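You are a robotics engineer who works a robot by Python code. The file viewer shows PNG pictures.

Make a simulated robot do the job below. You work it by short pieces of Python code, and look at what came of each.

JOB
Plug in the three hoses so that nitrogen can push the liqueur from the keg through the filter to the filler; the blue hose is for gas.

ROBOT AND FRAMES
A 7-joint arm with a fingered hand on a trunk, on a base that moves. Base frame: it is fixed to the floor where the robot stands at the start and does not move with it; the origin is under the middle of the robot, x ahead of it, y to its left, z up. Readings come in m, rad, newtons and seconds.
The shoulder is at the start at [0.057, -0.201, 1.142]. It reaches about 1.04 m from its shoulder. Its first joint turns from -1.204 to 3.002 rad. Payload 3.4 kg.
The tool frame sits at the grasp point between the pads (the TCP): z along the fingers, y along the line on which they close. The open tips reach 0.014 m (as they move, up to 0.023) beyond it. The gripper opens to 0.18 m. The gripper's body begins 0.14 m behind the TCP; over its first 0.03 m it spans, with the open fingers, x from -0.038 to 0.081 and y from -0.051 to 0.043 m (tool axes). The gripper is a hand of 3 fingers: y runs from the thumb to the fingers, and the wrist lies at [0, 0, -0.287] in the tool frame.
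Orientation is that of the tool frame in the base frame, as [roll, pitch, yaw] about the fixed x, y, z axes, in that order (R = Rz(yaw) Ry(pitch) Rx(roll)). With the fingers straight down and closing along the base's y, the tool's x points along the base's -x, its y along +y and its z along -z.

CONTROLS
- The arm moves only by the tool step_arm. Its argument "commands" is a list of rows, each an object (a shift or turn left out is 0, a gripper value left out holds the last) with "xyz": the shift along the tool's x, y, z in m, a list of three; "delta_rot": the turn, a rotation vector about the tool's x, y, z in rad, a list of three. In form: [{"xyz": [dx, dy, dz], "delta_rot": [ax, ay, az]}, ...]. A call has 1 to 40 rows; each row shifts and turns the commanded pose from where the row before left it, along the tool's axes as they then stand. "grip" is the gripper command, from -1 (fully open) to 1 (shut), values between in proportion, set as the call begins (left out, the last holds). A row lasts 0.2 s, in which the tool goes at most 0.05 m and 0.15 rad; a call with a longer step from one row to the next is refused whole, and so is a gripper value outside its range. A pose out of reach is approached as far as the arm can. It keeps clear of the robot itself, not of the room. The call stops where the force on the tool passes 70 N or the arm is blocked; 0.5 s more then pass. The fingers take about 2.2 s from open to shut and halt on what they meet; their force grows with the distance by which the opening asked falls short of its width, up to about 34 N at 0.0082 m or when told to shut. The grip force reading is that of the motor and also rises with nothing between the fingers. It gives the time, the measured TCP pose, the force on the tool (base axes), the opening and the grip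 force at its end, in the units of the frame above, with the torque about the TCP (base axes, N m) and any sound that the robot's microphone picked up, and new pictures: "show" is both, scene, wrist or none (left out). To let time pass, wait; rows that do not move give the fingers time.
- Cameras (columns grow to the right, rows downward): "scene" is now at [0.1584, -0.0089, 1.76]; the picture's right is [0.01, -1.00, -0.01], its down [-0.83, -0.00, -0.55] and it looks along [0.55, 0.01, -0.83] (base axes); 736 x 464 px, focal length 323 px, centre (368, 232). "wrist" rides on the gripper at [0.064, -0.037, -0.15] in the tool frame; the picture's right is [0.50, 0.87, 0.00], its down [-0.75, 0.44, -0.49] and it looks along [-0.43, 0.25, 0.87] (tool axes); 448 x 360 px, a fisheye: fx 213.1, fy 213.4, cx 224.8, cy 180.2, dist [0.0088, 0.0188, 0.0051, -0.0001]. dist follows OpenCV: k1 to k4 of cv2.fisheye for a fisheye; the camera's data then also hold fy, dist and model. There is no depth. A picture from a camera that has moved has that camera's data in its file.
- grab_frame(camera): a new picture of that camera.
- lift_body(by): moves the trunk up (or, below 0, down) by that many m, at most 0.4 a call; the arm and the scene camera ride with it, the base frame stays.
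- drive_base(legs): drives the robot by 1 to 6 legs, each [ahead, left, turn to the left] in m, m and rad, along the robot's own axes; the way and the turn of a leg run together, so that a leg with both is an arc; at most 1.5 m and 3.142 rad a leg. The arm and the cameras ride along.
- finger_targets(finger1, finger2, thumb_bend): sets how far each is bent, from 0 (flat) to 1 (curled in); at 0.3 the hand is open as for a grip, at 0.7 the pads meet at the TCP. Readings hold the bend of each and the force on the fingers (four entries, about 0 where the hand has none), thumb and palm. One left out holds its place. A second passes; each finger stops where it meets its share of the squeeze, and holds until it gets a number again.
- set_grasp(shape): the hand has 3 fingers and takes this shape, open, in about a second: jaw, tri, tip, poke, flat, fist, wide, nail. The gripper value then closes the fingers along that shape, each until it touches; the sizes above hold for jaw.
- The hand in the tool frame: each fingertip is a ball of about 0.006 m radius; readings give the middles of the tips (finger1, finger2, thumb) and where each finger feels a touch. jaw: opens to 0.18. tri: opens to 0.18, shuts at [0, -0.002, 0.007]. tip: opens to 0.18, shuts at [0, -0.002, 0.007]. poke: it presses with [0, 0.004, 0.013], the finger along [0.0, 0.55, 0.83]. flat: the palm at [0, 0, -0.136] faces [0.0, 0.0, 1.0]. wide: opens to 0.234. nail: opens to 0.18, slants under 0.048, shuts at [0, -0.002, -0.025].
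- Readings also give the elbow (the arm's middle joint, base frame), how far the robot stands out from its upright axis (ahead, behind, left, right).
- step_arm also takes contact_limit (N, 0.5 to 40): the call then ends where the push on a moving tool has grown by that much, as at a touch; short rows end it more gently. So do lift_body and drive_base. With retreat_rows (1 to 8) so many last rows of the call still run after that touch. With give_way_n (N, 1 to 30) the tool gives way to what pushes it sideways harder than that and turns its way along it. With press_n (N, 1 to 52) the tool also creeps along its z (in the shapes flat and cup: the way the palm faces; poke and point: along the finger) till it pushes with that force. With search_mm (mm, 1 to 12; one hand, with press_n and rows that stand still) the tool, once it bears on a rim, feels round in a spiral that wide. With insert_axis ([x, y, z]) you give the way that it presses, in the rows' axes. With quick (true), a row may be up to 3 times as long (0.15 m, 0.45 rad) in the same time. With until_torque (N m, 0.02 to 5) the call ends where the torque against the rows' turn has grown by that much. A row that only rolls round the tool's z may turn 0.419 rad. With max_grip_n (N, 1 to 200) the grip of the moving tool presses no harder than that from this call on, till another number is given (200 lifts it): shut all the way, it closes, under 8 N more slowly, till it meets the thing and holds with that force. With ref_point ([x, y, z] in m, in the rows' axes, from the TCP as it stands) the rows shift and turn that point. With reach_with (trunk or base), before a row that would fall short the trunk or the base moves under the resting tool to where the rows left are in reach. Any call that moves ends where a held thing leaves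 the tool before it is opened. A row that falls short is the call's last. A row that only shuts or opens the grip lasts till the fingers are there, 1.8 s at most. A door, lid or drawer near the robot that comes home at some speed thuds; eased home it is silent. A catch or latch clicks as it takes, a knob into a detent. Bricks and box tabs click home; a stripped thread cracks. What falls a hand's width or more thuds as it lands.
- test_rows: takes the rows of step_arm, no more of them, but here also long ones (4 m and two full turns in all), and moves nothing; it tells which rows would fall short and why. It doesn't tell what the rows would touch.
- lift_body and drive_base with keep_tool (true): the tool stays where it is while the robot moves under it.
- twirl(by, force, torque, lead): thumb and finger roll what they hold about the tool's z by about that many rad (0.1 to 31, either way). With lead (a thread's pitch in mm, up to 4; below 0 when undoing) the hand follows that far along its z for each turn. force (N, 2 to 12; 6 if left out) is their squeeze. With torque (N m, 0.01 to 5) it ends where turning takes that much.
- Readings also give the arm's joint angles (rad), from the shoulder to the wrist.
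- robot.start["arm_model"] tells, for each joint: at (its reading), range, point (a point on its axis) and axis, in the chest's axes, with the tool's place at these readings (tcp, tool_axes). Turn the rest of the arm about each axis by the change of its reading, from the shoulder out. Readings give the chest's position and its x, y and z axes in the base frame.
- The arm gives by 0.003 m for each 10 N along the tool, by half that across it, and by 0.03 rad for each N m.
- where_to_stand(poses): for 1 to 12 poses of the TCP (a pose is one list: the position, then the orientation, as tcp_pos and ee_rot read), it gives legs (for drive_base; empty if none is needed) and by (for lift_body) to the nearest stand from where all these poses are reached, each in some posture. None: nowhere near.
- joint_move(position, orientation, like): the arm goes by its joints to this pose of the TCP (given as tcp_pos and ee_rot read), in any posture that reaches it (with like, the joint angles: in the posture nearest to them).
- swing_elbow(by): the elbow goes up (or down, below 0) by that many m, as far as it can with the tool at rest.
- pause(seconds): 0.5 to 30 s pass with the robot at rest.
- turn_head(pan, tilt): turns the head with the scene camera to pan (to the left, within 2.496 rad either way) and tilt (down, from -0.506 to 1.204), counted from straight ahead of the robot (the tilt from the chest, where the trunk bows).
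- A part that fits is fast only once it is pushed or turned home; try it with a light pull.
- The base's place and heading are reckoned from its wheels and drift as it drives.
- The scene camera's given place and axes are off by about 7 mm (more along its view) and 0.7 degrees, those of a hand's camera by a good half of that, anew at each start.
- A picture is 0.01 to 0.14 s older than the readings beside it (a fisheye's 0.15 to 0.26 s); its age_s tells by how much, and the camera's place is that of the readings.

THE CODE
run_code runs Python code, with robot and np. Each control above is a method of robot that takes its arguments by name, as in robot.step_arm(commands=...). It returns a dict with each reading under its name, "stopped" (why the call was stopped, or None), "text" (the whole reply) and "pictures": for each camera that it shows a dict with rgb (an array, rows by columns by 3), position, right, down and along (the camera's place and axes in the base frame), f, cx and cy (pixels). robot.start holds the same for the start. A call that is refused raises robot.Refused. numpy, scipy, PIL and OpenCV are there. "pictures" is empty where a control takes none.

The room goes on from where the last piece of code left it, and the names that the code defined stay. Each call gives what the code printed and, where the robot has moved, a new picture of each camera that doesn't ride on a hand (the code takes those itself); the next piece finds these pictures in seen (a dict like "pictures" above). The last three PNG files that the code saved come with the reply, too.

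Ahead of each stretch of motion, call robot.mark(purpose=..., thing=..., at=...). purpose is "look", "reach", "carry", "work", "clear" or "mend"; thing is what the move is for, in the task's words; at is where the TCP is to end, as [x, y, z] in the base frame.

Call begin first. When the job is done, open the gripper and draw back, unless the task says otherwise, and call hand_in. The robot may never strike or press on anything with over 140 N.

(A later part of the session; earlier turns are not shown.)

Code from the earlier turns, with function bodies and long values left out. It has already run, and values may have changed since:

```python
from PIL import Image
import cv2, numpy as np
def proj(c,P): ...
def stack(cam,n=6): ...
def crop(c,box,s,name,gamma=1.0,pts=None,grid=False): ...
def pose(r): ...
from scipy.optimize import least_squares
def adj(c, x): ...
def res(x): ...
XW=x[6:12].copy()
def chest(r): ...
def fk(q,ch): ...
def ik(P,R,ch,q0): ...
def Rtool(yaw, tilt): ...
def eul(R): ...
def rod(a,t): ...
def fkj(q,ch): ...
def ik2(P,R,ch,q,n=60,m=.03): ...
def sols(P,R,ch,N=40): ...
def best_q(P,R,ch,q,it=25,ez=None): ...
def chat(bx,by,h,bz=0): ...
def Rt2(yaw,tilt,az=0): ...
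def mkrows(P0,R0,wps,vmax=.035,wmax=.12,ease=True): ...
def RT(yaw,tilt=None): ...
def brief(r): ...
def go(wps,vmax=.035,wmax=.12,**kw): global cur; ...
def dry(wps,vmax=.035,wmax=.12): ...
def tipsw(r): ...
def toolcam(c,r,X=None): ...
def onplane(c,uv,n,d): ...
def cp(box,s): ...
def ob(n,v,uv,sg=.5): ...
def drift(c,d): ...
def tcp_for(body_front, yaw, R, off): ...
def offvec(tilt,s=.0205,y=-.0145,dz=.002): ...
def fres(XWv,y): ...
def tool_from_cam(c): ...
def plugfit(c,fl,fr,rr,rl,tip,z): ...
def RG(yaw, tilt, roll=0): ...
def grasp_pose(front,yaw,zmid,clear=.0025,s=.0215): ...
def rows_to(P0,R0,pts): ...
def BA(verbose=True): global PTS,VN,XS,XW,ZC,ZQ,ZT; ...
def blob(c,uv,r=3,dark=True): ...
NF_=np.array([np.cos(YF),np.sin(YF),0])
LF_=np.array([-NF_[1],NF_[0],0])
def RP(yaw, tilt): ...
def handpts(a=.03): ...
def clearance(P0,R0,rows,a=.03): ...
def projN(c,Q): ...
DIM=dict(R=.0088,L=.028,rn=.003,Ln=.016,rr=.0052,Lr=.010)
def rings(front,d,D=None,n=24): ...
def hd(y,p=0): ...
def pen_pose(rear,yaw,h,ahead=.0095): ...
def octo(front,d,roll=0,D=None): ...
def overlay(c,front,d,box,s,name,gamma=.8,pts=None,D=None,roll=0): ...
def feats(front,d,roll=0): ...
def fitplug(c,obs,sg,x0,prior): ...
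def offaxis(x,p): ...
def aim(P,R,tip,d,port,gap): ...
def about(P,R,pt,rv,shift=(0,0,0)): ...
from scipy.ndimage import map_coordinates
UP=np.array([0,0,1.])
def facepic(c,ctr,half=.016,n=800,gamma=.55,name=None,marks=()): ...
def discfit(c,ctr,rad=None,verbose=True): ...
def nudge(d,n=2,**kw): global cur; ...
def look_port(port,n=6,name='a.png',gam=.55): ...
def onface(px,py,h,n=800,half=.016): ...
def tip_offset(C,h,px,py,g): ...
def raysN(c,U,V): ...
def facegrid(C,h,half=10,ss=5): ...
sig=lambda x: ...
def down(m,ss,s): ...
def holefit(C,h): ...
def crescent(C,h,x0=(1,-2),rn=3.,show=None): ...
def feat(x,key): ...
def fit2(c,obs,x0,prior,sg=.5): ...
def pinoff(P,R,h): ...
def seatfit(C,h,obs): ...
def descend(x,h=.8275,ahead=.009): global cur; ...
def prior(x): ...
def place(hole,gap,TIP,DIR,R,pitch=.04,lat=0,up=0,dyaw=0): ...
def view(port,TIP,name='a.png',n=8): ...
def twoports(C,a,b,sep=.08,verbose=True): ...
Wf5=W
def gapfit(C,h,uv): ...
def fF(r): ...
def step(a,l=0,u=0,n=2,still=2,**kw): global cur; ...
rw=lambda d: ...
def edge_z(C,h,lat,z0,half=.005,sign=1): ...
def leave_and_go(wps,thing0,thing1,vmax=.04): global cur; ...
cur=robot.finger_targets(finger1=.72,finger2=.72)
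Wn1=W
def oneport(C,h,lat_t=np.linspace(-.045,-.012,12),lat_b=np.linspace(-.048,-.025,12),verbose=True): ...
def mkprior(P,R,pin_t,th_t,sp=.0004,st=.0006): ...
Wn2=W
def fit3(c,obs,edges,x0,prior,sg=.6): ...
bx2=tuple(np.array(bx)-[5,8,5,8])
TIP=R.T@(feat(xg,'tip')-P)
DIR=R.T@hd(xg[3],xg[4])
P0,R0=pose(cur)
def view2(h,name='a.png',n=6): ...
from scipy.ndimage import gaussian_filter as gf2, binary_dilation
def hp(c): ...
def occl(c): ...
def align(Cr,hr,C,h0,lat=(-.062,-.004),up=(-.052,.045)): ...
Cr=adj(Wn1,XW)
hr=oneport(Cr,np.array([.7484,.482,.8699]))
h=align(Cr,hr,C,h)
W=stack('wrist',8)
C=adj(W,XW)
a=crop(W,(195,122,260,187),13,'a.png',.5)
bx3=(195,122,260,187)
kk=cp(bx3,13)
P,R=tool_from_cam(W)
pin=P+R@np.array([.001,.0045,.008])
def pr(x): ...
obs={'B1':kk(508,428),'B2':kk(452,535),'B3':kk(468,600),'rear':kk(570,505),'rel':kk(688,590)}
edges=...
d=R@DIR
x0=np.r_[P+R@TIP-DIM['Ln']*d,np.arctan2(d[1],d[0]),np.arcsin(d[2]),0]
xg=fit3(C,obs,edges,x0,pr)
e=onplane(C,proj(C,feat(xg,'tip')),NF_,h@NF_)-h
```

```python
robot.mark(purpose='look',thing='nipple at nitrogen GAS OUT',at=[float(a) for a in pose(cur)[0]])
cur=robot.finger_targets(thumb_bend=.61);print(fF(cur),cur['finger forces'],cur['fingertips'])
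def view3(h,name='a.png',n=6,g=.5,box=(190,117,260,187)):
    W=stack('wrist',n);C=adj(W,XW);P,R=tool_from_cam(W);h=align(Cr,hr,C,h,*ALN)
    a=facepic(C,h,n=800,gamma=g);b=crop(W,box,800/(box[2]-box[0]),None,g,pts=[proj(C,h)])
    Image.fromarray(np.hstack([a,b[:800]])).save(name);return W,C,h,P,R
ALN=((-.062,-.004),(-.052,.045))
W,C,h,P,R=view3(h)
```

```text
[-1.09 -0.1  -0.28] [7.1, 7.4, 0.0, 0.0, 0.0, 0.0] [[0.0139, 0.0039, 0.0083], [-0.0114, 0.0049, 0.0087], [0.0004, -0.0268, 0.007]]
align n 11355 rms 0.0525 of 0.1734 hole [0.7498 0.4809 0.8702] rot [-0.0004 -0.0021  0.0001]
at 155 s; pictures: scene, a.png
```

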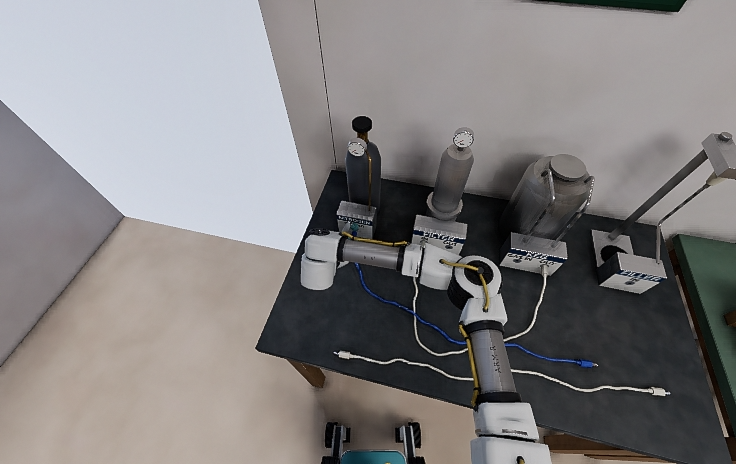

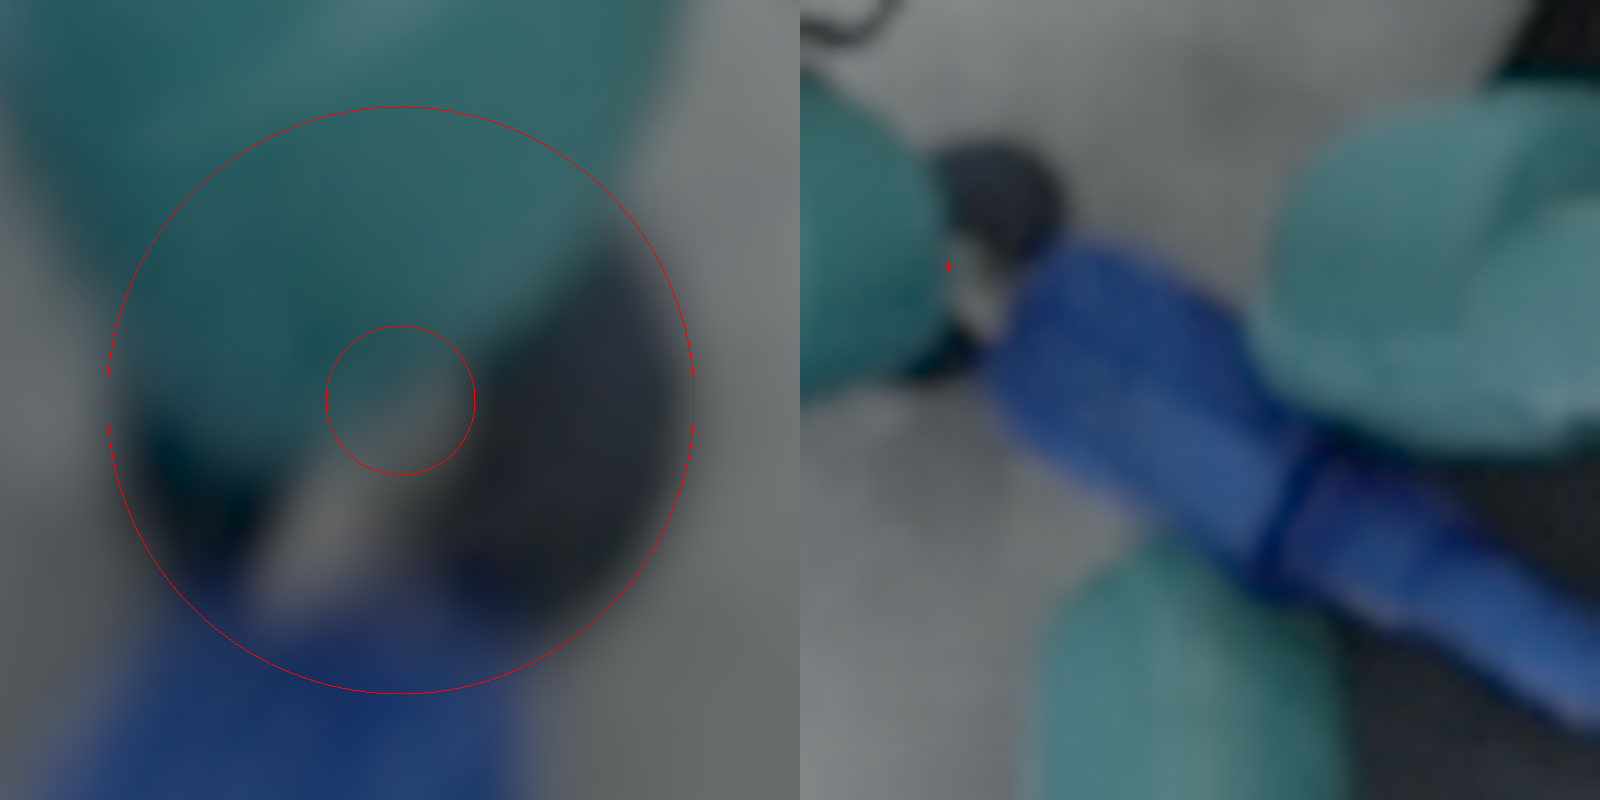

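```python
bx4=(190,117,260,187);kk=cp(bx4,800/70)
pin=P+R@np.array([.001,.0045,.0083])
obs={'F0':kk(278,240),'F1':kk(215,297),'F2':kk(181,375),'B1':kk(510,435),'B2':kk(455,540),'B3':kk(467,602),'rear':kk(565,512),'rel':kk(662,588)}
edges=[(3,kk(240,468)),(3,kk(330,525)),(7,kk(370,262)),(7,kk(430,305))]
xg=fit3(C,obs,edges,xg,pr)
overlay(C,xg[:3],hd(xg[3],xg[4]),np.array(bx4),800/70,'a.png',.5,roll=xg[5],pts=[proj(C,h)])
print('tip in tool',R.T@(feat(xg,'tip')-P),'dir',R.T@hd(xg[3],xg[4]))
e=feat(xg,'tip')-h;print(e@NF_,e@LF_,e[2]);e=onplane(C,proj(C,feat(xg,'tip')),NF_,h@NF_)-h;print('on face',e@LF_,e[2]);print(pinoff(P,R,h))
```

```text
plug [ 0.7342  0.4782  0.8696  0.2212  0.1505 -0.0815] res [ 1.3 -0.1  0.6 -1.3 -0.1  0.  -0.3  1.9  1.2  0.3  0.5  1.6 -2.5 -0.5
 -0.4 -2.2  0.5  0.3  1.4 -0.1 -1.8  0.3 -0.5]
tip in tool [-0.0057 -0.0209  0.032 ] dir [-0.2141 -0.722   0.658 ]
-0.0009028164305070672 0.0006245382216181059 0.0016538881149159579
on face 0.0009827629378060278 0.0008498680802101477
[-0.0355 -0.0039 -0.0034]
at 155 s; pictures: a.png
```

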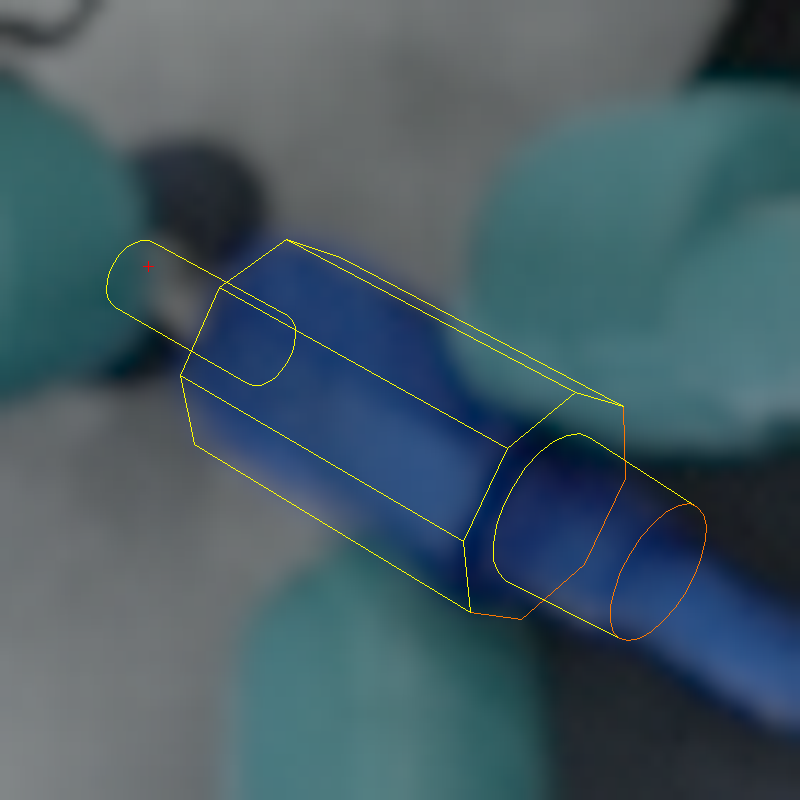

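```python
P0,R0=pose(cur)
robot.mark(purpose='work',thing='blue hose plug into nitrogen GAS OUT',at=[float(a) for a in P0+NF_*.017+LF_*.004+UP*.003])
step(.003,.0042,.003,n=4,still=2)
W,C,h,P,R=view3(h);print(pinoff(P,R,h))
```

```text
None F [-4.09 -1.08 -0.8 ] fing [7.8, 6.6, 0.1, 0.0, 0.0, 0.0] heard None
align n 12284 rms 0.0531 of 0.1737 hole [0.7492 0.4819 0.8693] rot [ 0.0005 -0.0025  0.0043]
[-0.0338 -0.0007 -0.0002]
at 157 s; pictures: scene, a.png
```

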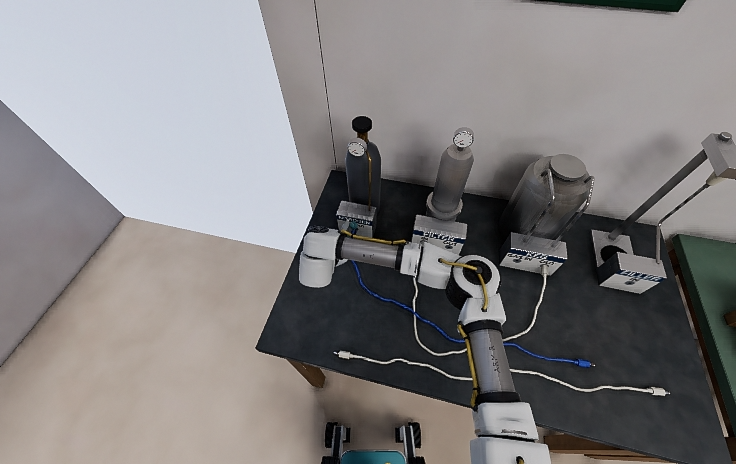

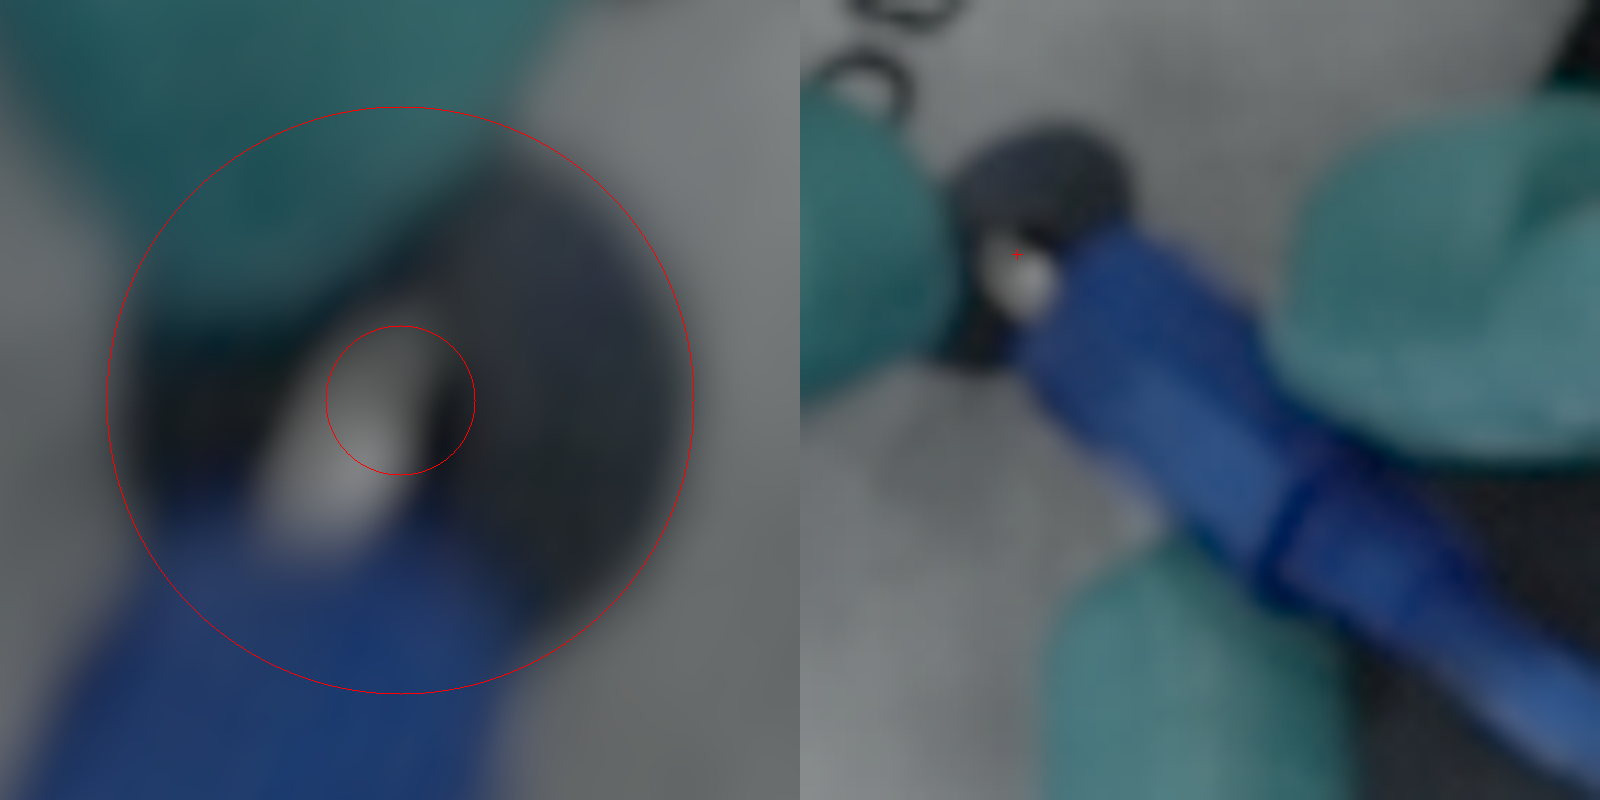

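```python
P0,R0=pose(cur);pin=P0+R0@np.array([.001,.0045,.0083])
P1,R1=about(P0,R0,pin,[0,0,-.03],-NF_*.0016-UP*.0003)
P2,R2=about(P0,R0,pin,[0,0,-.17],-NF_*.0016-UP*.0013)
dry([(P1,R1),(P2,R2),(P2+NF_*.02,R2)],vmax=.002,wmax=.03)
rows=mkrows(P0,R0,[(P1,R1),(P2,R2)],.002,.03)+[{'xyz':[0,0,0]}]*2
cur=robot.step_arm(commands=rows);print(cur['stopped'],fF(cur),cur['finger forces'],cur['joint angles'],cur['elbow'],cur.get('heard'))
W,C,h,P,R=view3(h);print(pinoff(P,R,h))
```

```text
17 every row is in reach
fingertips at the last pose, as now bent (base frame): [[0.732, 0.469, 0.868], [0.736, 0.494, 0.867], [0.754, 0.48, 0.894]]
None [-2.9   0.21 -0.27] [7.2, 7.4, 0.0, 0.0, 0.1, 0.1] [1.681, 0.002, -1.63, 1.299, -2.443, 1.688, 1.745] [0.5095, 0.1674, 1.1322] None
align n 11493 rms 0.0505 of 0.1716 hole [0.7493 0.4828 0.87  ] rot [ 0.0031 -0.0013  0.0031]
[-0.0343  0.0016  0.    ]
at 159 s; pictures: scene, a.png
```

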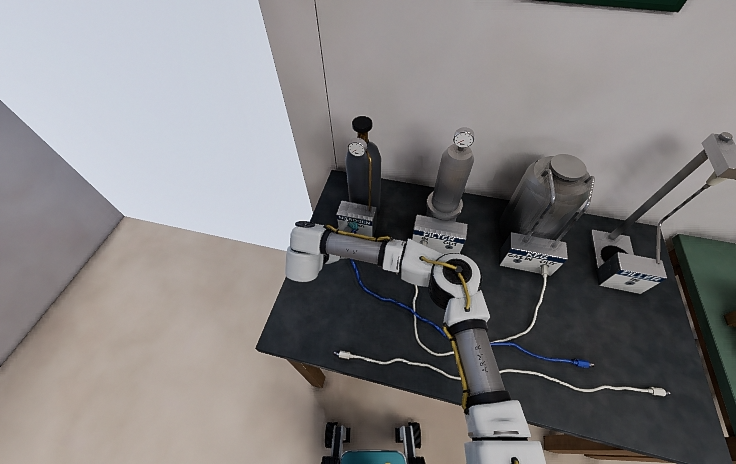

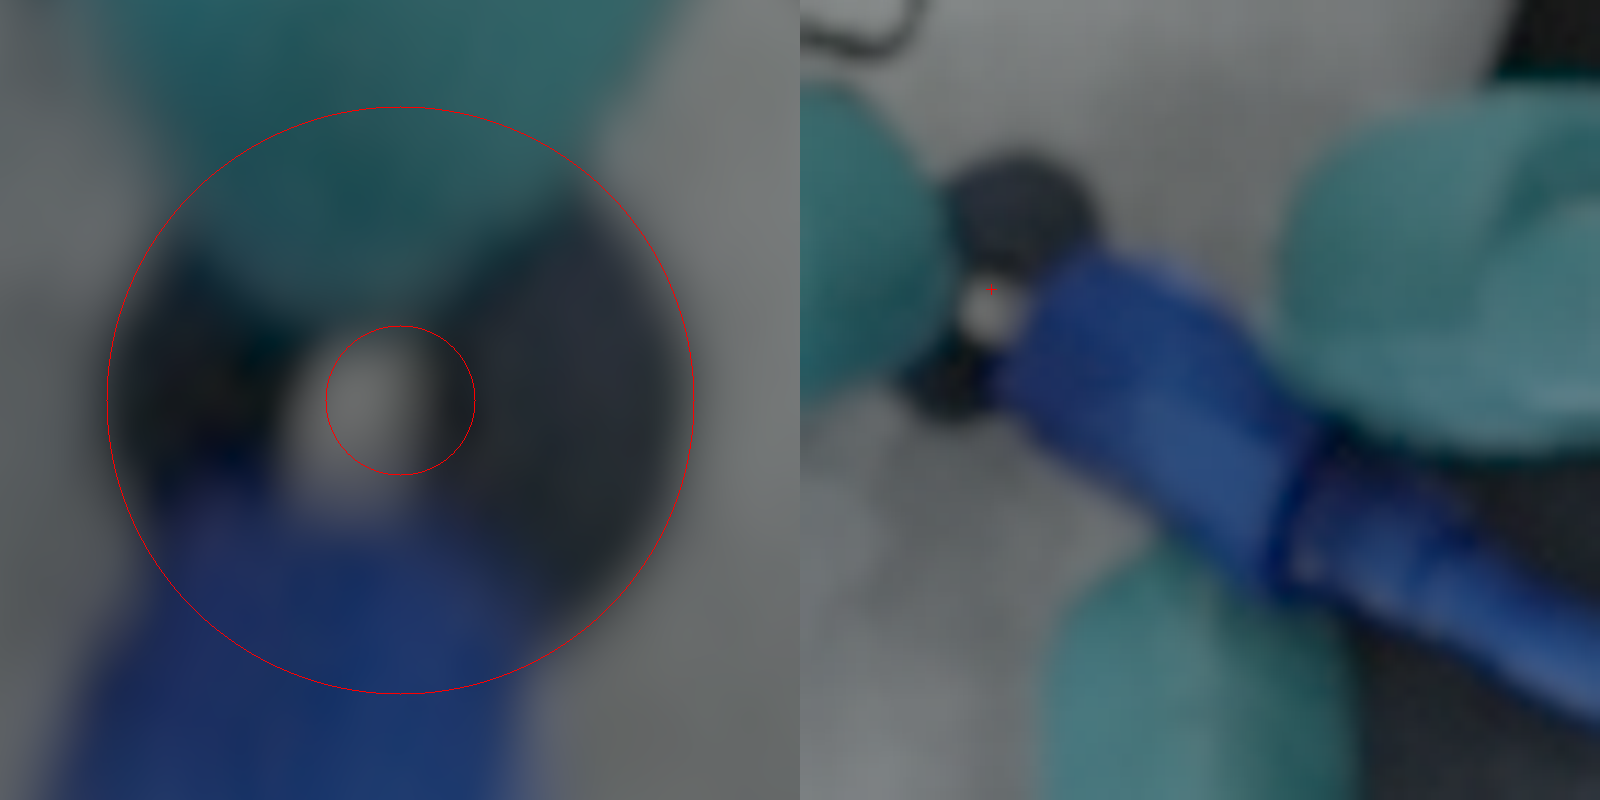

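```python
pin=P+R@np.array([.001,.0045,.0083])
obs={'F0':kk(282,252),'F1':kk(228,305),'F2':kk(192,380),'B1':kk(520,440),'B2':kk(465,535),'B3':kk(475,598),'rear':kk(572,515),'rel':kk(668,590)}
edges=[(3,kk(260,468)),(3,kk(340,515)),(7,kk(385,262)),(7,kk(440,310))]
xg=fit3(C,obs,edges,xg,pr)
a=overlay(C,xg[:3],hd(xg[3],xg[4]),np.array(bx4),800/70,None,.5,roll=xg[5],pts=[proj(C,h)])
b=overlay(C,h-NF_*.0152,NF_,np.array(bx4),800/70,None,.5,pts=[proj(C,t) for t in tipsw(cur)])
Image.fromarray(np.hstack([a,b])).save('a.png')
print('tip in tool',R.T@(feat(xg,'tip')-P),'dir',R.T@hd(xg[3],xg[4]))
e=feat(xg,'tip')-h;print(e@NF_,e@LF_,e[2]);e=onplane(C,proj(C,feat(xg,'tip')),NF_,h@NF_)-h;print('on face',e@LF_,e[2]);print(cur['fingertips'],cur['touch'])
v=h-C['position'];print('ray',v@LF_/(v@NF_),v[2]/(v@NF_))
```

```text
plug [ 0.7356  0.4823  0.8714  0.0588  0.1279 -0.0765] res [ 2.3 -1.3  0.3 -1.9  0.  -0.2 -0.8  1.2  0.9  1.1  0.8  2.2 -2.2 -0.9
 -0.1 -2.6  1.4  1.6  2.  -0.5 -1.9  1.1 -0.5]
tip in tool [-0.0059 -0.0197  0.0328] dir [-0.2217 -0.7085  0.67  ]
0.0013951623947962286 0.00025044895856955545 0.003316418335006621
on face -5.668831402537053e-05 0.00452001645389033
[[0.0139, 0.0038, 0.0072], [-0.0112, 0.0061, 0.0081], [0.0004, -0.0268, 0.007]] [[0.0098, 0.0045, 0.0075], [-0.0072, 0.0047, 0.0082], None]
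ray 0.22053448755215696 -0.89379255549625
at 159 s; pictures: a.png
```

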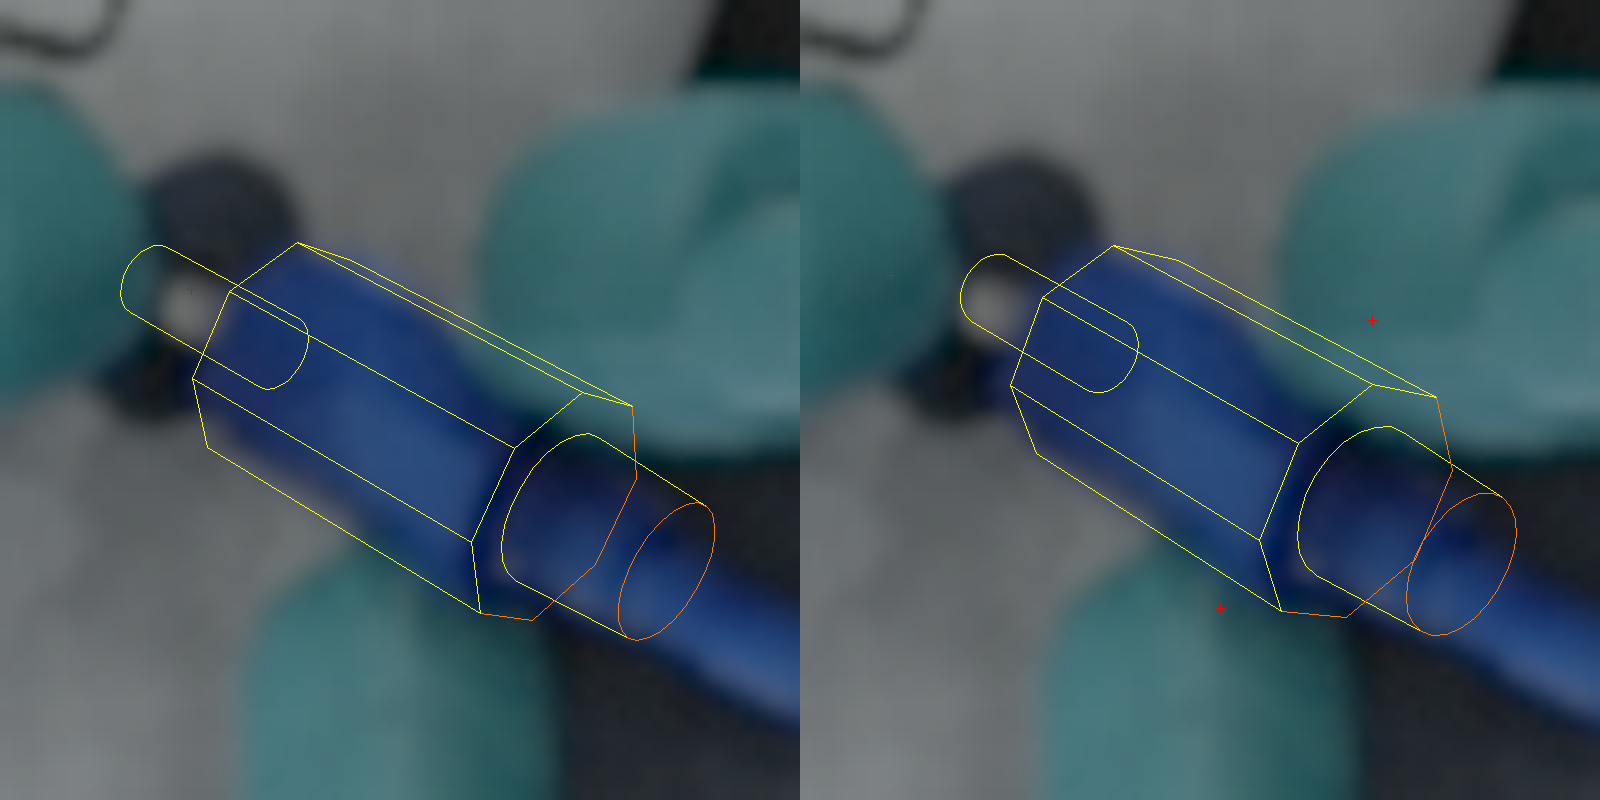

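```python
cur=robot.finger_targets(thumb_bend=.665);print(fF(cur),cur['finger forces'],cur['fingertips'],cur.get('touch'))
W,C,h,P,R=view3(h);print(pinoff(P,R,h))
overlay(C,h-NF_*.0152,NF_,np.array(bx4),800/70,'b.png',.5);
```

```text
[-2.08  0.57 -0.19] [7.1, 7.5, 0.0, 0.0, 0.1, 0.0] [[0.0139, 0.0038, 0.0072], [-0.0112, 0.0061, 0.0081], [0.0004, -0.0152, 0.0067]] [[0.01, 0.0048, 0.0084], [-0.007, 0.0054, 0.0078], None]
align n 11773 rms 0.0497 of 0.1829 hole [0.7491 0.4828 0.8702] rot [ 0.0035 -0.0015  0.0046]
[-0.0341  0.0016 -0.0001]
at 160 s; pictures: scene, a.png, b.png
```

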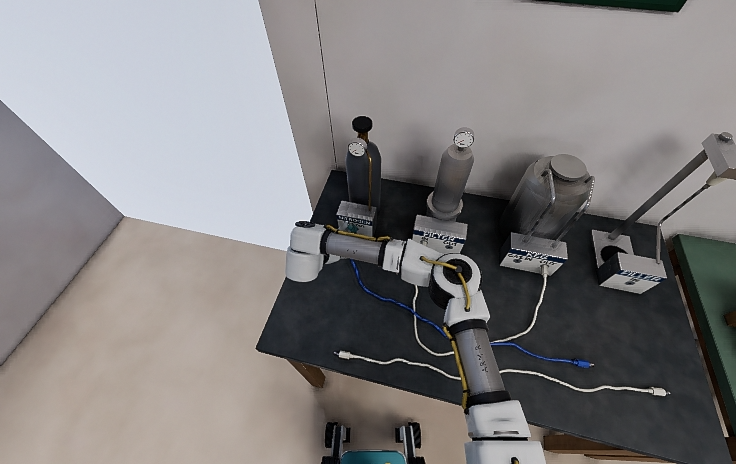

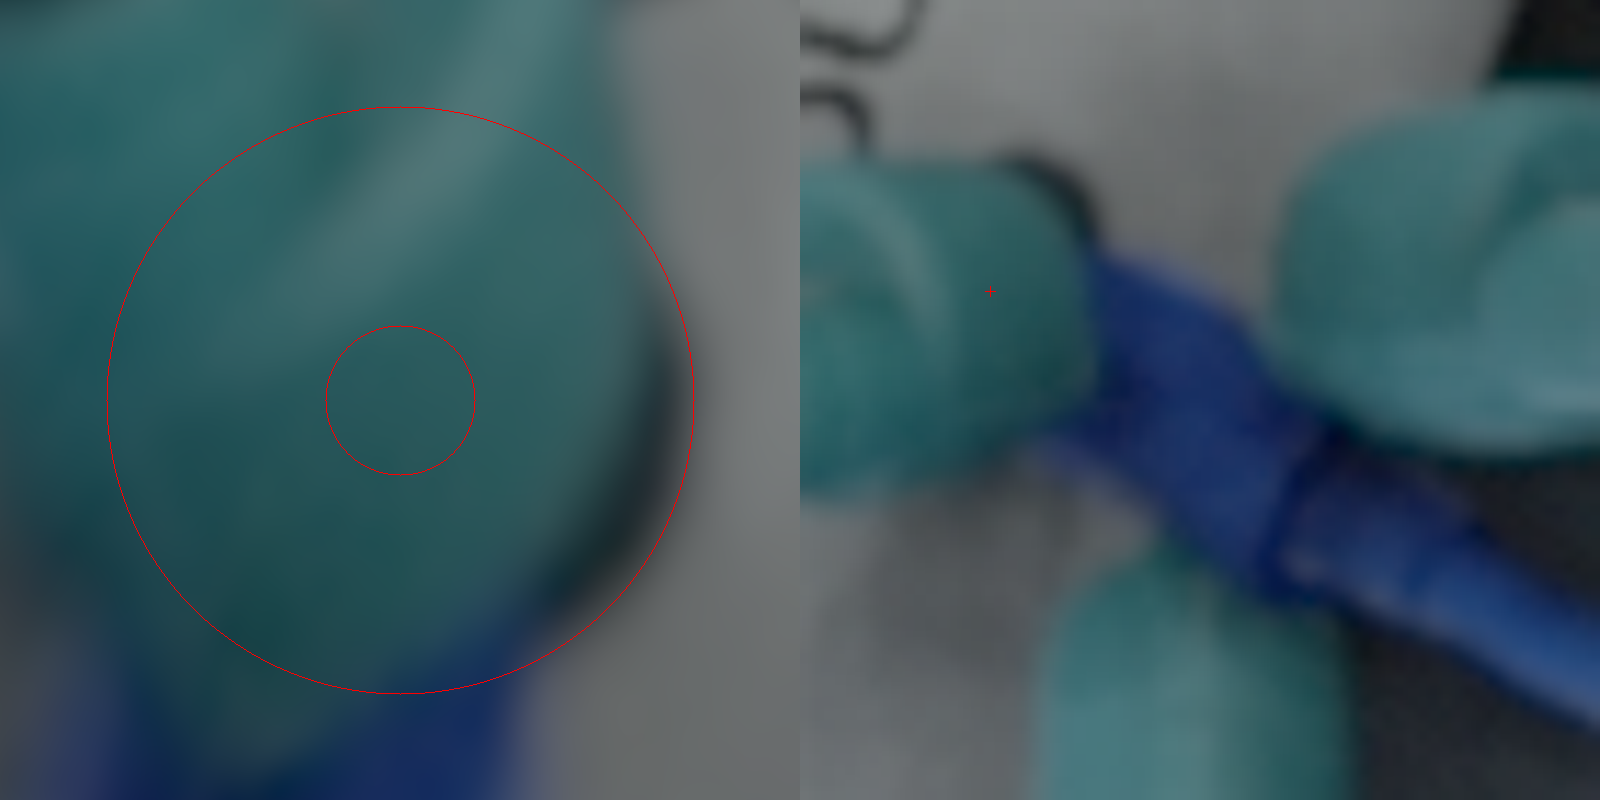

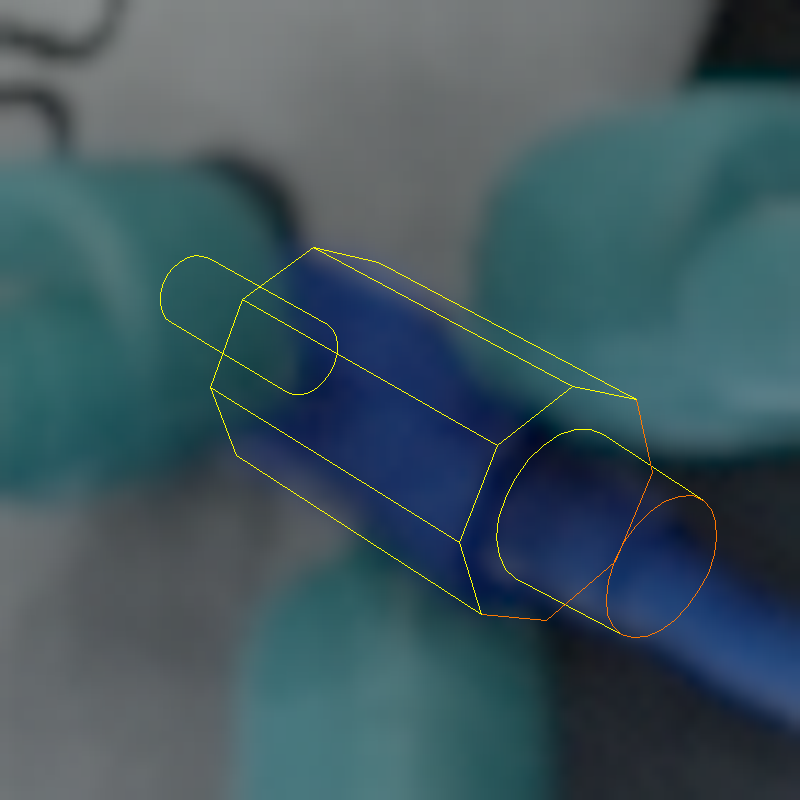

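```python
cur=robot.finger_targets(thumb_bend=.675);print(fF(cur),cur['finger forces'],cur['fingertips'],cur.get('touch'))
Wp=W;W,C,h,P,R=view3(h);print(pinoff(P,R,h))
overlay(C,h-NF_*.0152,NF_,np.array(bx4),800/70,'a.png',.5);
```

```text
[-2.51  0.51 -0.34] [7.0, 7.4, 0.0, 0.1, 0.0, 0.1] [[0.0139, 0.0038, 0.0072], [-0.0112, 0.0061, 0.0081], [-0.001, -0.0128, 0.0072]] [[0.0092, 0.0051, 0.0077], [-0.0074, 0.0047, 0.008], None]
align n 11872 rms 0.0503 of 0.1828 hole [0.7491 0.4828 0.8701] rot [ 0.0038 -0.002   0.0047]
[-0.0342  0.0015 -0.0001]
at 161 s; pictures: scene, a.png
```

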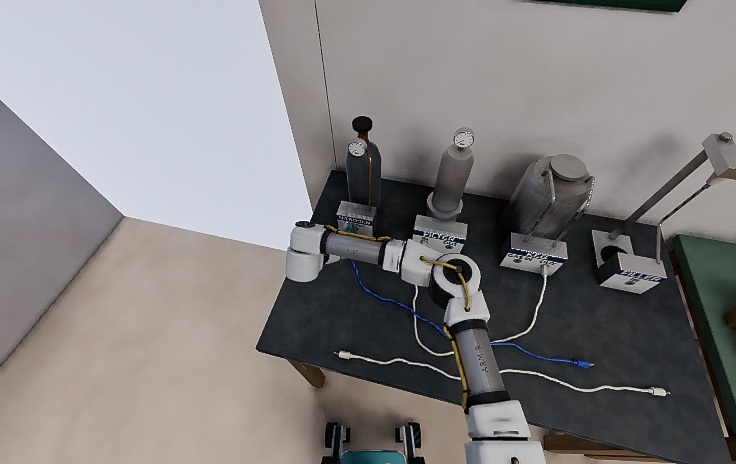

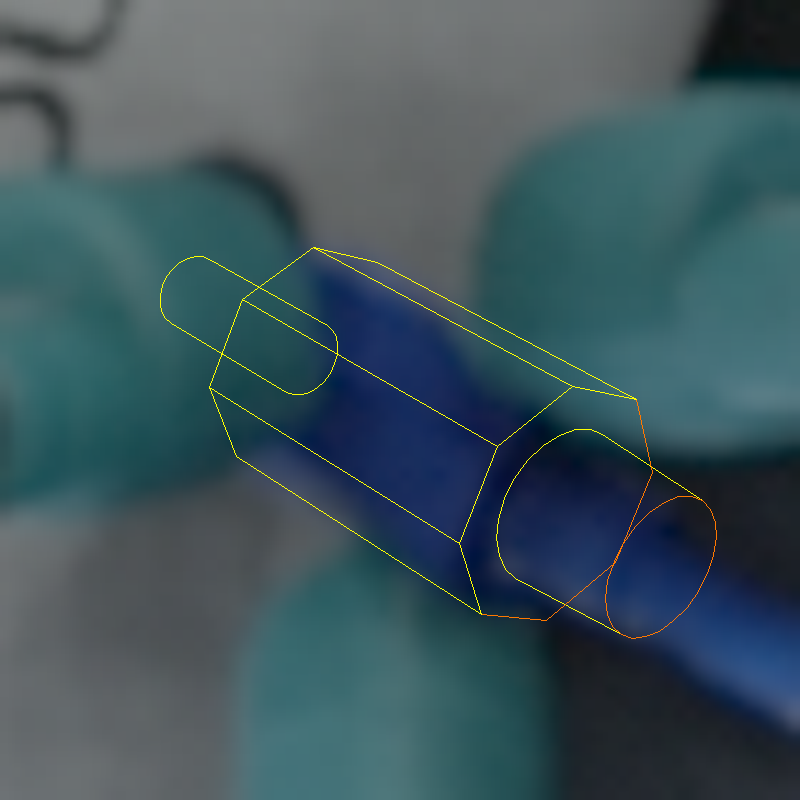

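```python
step(-.0003,-.0025,0,n=4,still=2);print(cur['fingertips'])
Wp=W;W,C,h,P,R=view3(h);print(pinoff(P,R,h))
overlay(C,h-NF_*.0152,NF_,np.array(bx4),800/70,'a.png',.5);
```

```text
None F [-1.68  1.18  0.3 ] fing [6.7, 8.0, 0.0, 0.0, 0.0, 0.0] heard None
[[0.013, 0.0035, 0.0079], [-0.0119, 0.0057, 0.0084], [-0.001, -0.0128, 0.0072]]
align n 11133 rms 0.0489 of 0.1862 hole [0.7486 0.481  0.8704] rot [ 0.0028 -0.0005  0.0042]
[-0.0339  0.0003 -0.0009]
at 162 s; pictures: scene, a.png
```

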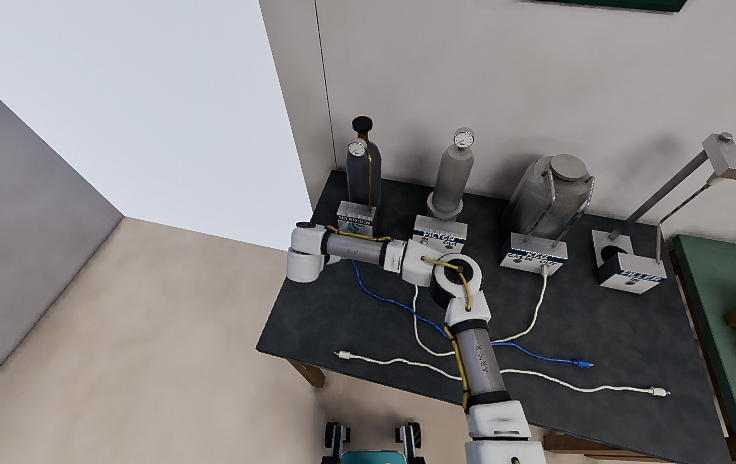

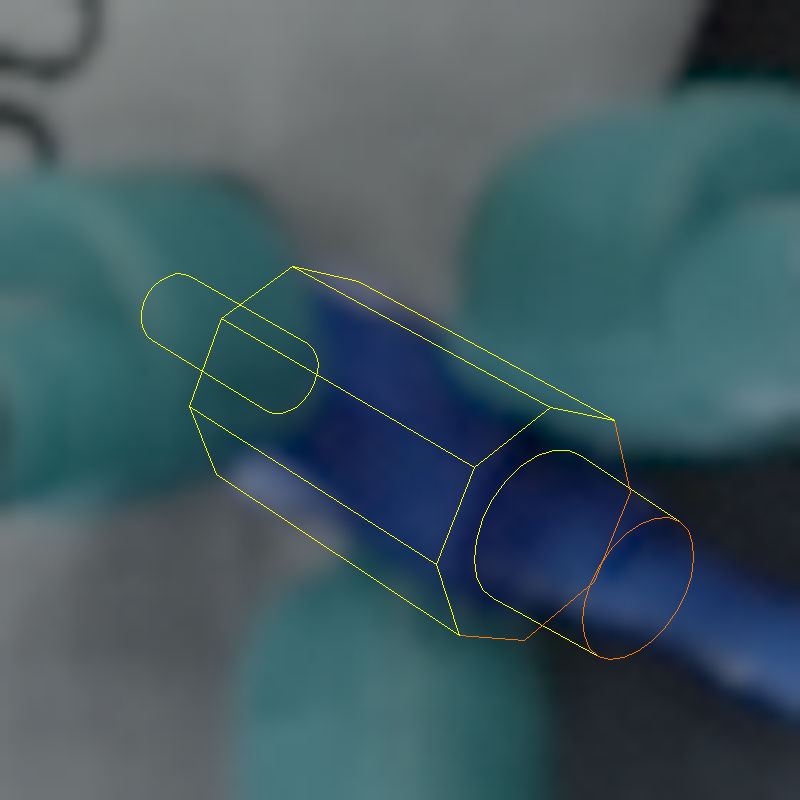

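```python
cur=robot.finger_targets(thumb_bend=.605);print(fF(cur),cur['finger forces'],cur['fingertips'])
W,C,h,P,R=view3(h,n=10);print(pinoff(P,R,h));Wn5=W;hn5=h
Cf=adj(Wf5,XW);hf,_=twoports(Cf,np.array([.765,.2515,.8696]),np.array([.771,.172,.8696]),verbose=False)
a=facepic(C,h,half=.012,n=600,gamma=.45);b=facepic(Cf,hf,half=.012,n=600,gamma=.45);c=facepic(Cr,hr,half=.012,n=600,gamma=.45)
Image.fromarray(np.hstack([a,b,c])).save('b.png')
```

```text
[-1.68  1.51  0.01] [6.7, 8.0, 0.0, 0.0, 0.0, 0.0] [[0.013, 0.0035, 0.0079], [-0.0119, 0.0057, 0.0084], [0.0003, -0.0293, 0.007]]
align n 10846 rms 0.0465 of 0.1697 hole [0.7485 0.4811 0.8703] rot [ 0.0033 -0.0002  0.004 ]
[-0.0339  0.     -0.0009]
at 163 s; pictures: scene, a.png, b.png
```

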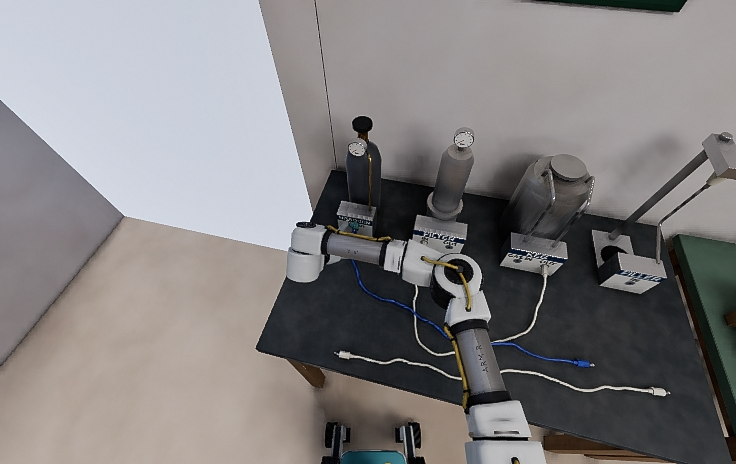

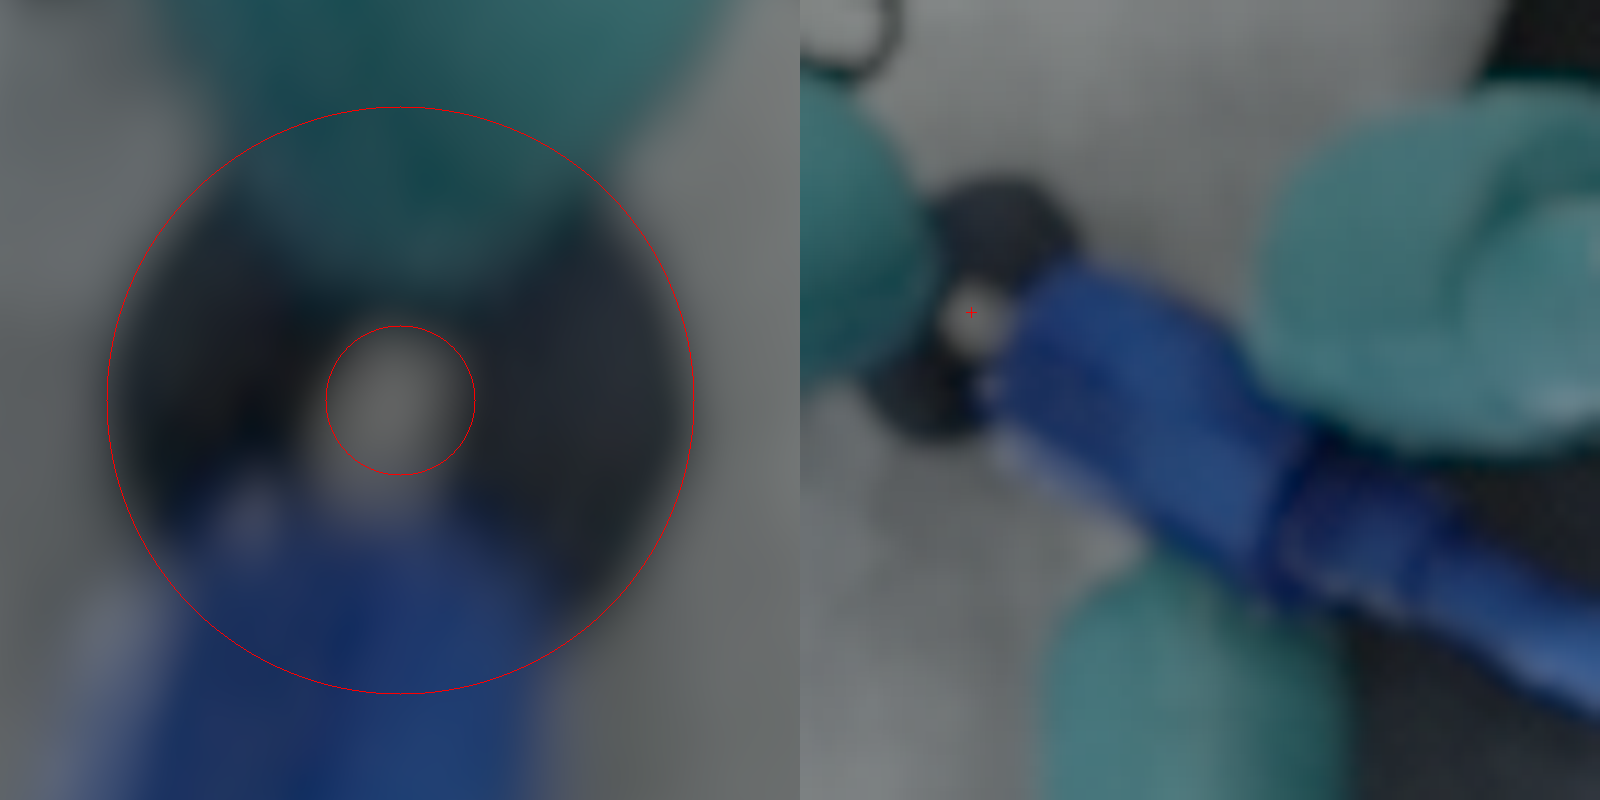

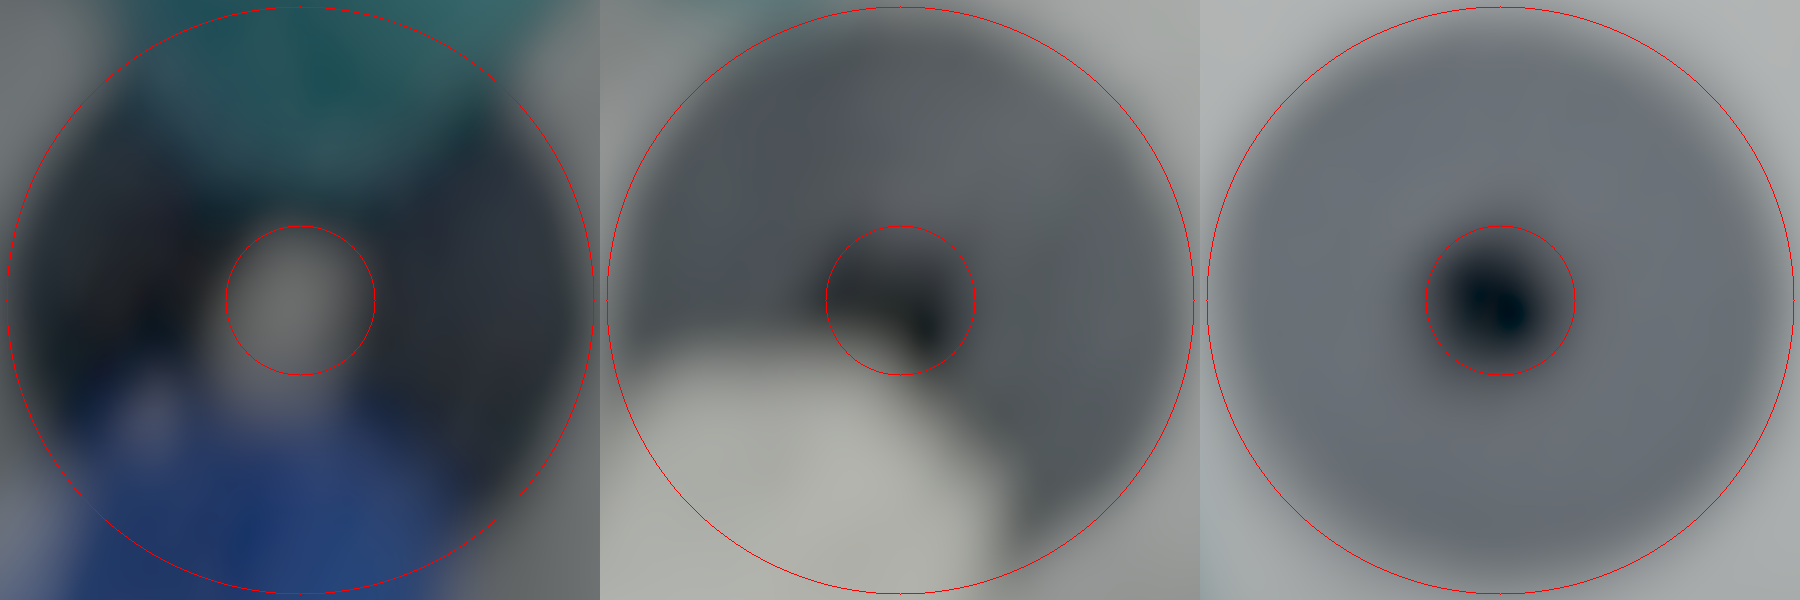

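```python
step(.004,.0005,.0006,n=3,still=2);print(cur['fingertips'])
W,C,h,P,R=view3(h);print(pinoff(P,R,h))
```

```text
None F [-5.03  0.76 -0.08] fing [7.4, 7.9, 0.0, 0.0, 0.0, 0.0] heard None
[[0.014, 0.0039, 0.0077], [-0.011, 0.0072, 0.0076], [0.0003, -0.0293, 0.007]]
align n 11177 rms 0.0464 of 0.1697 hole [0.7493 0.4826 0.8689] rot [ 0.002  -0.0001  0.0051]
[-0.0339 -0.0007 -0.0007]
at 164 s; pictures: scene, a.png
```

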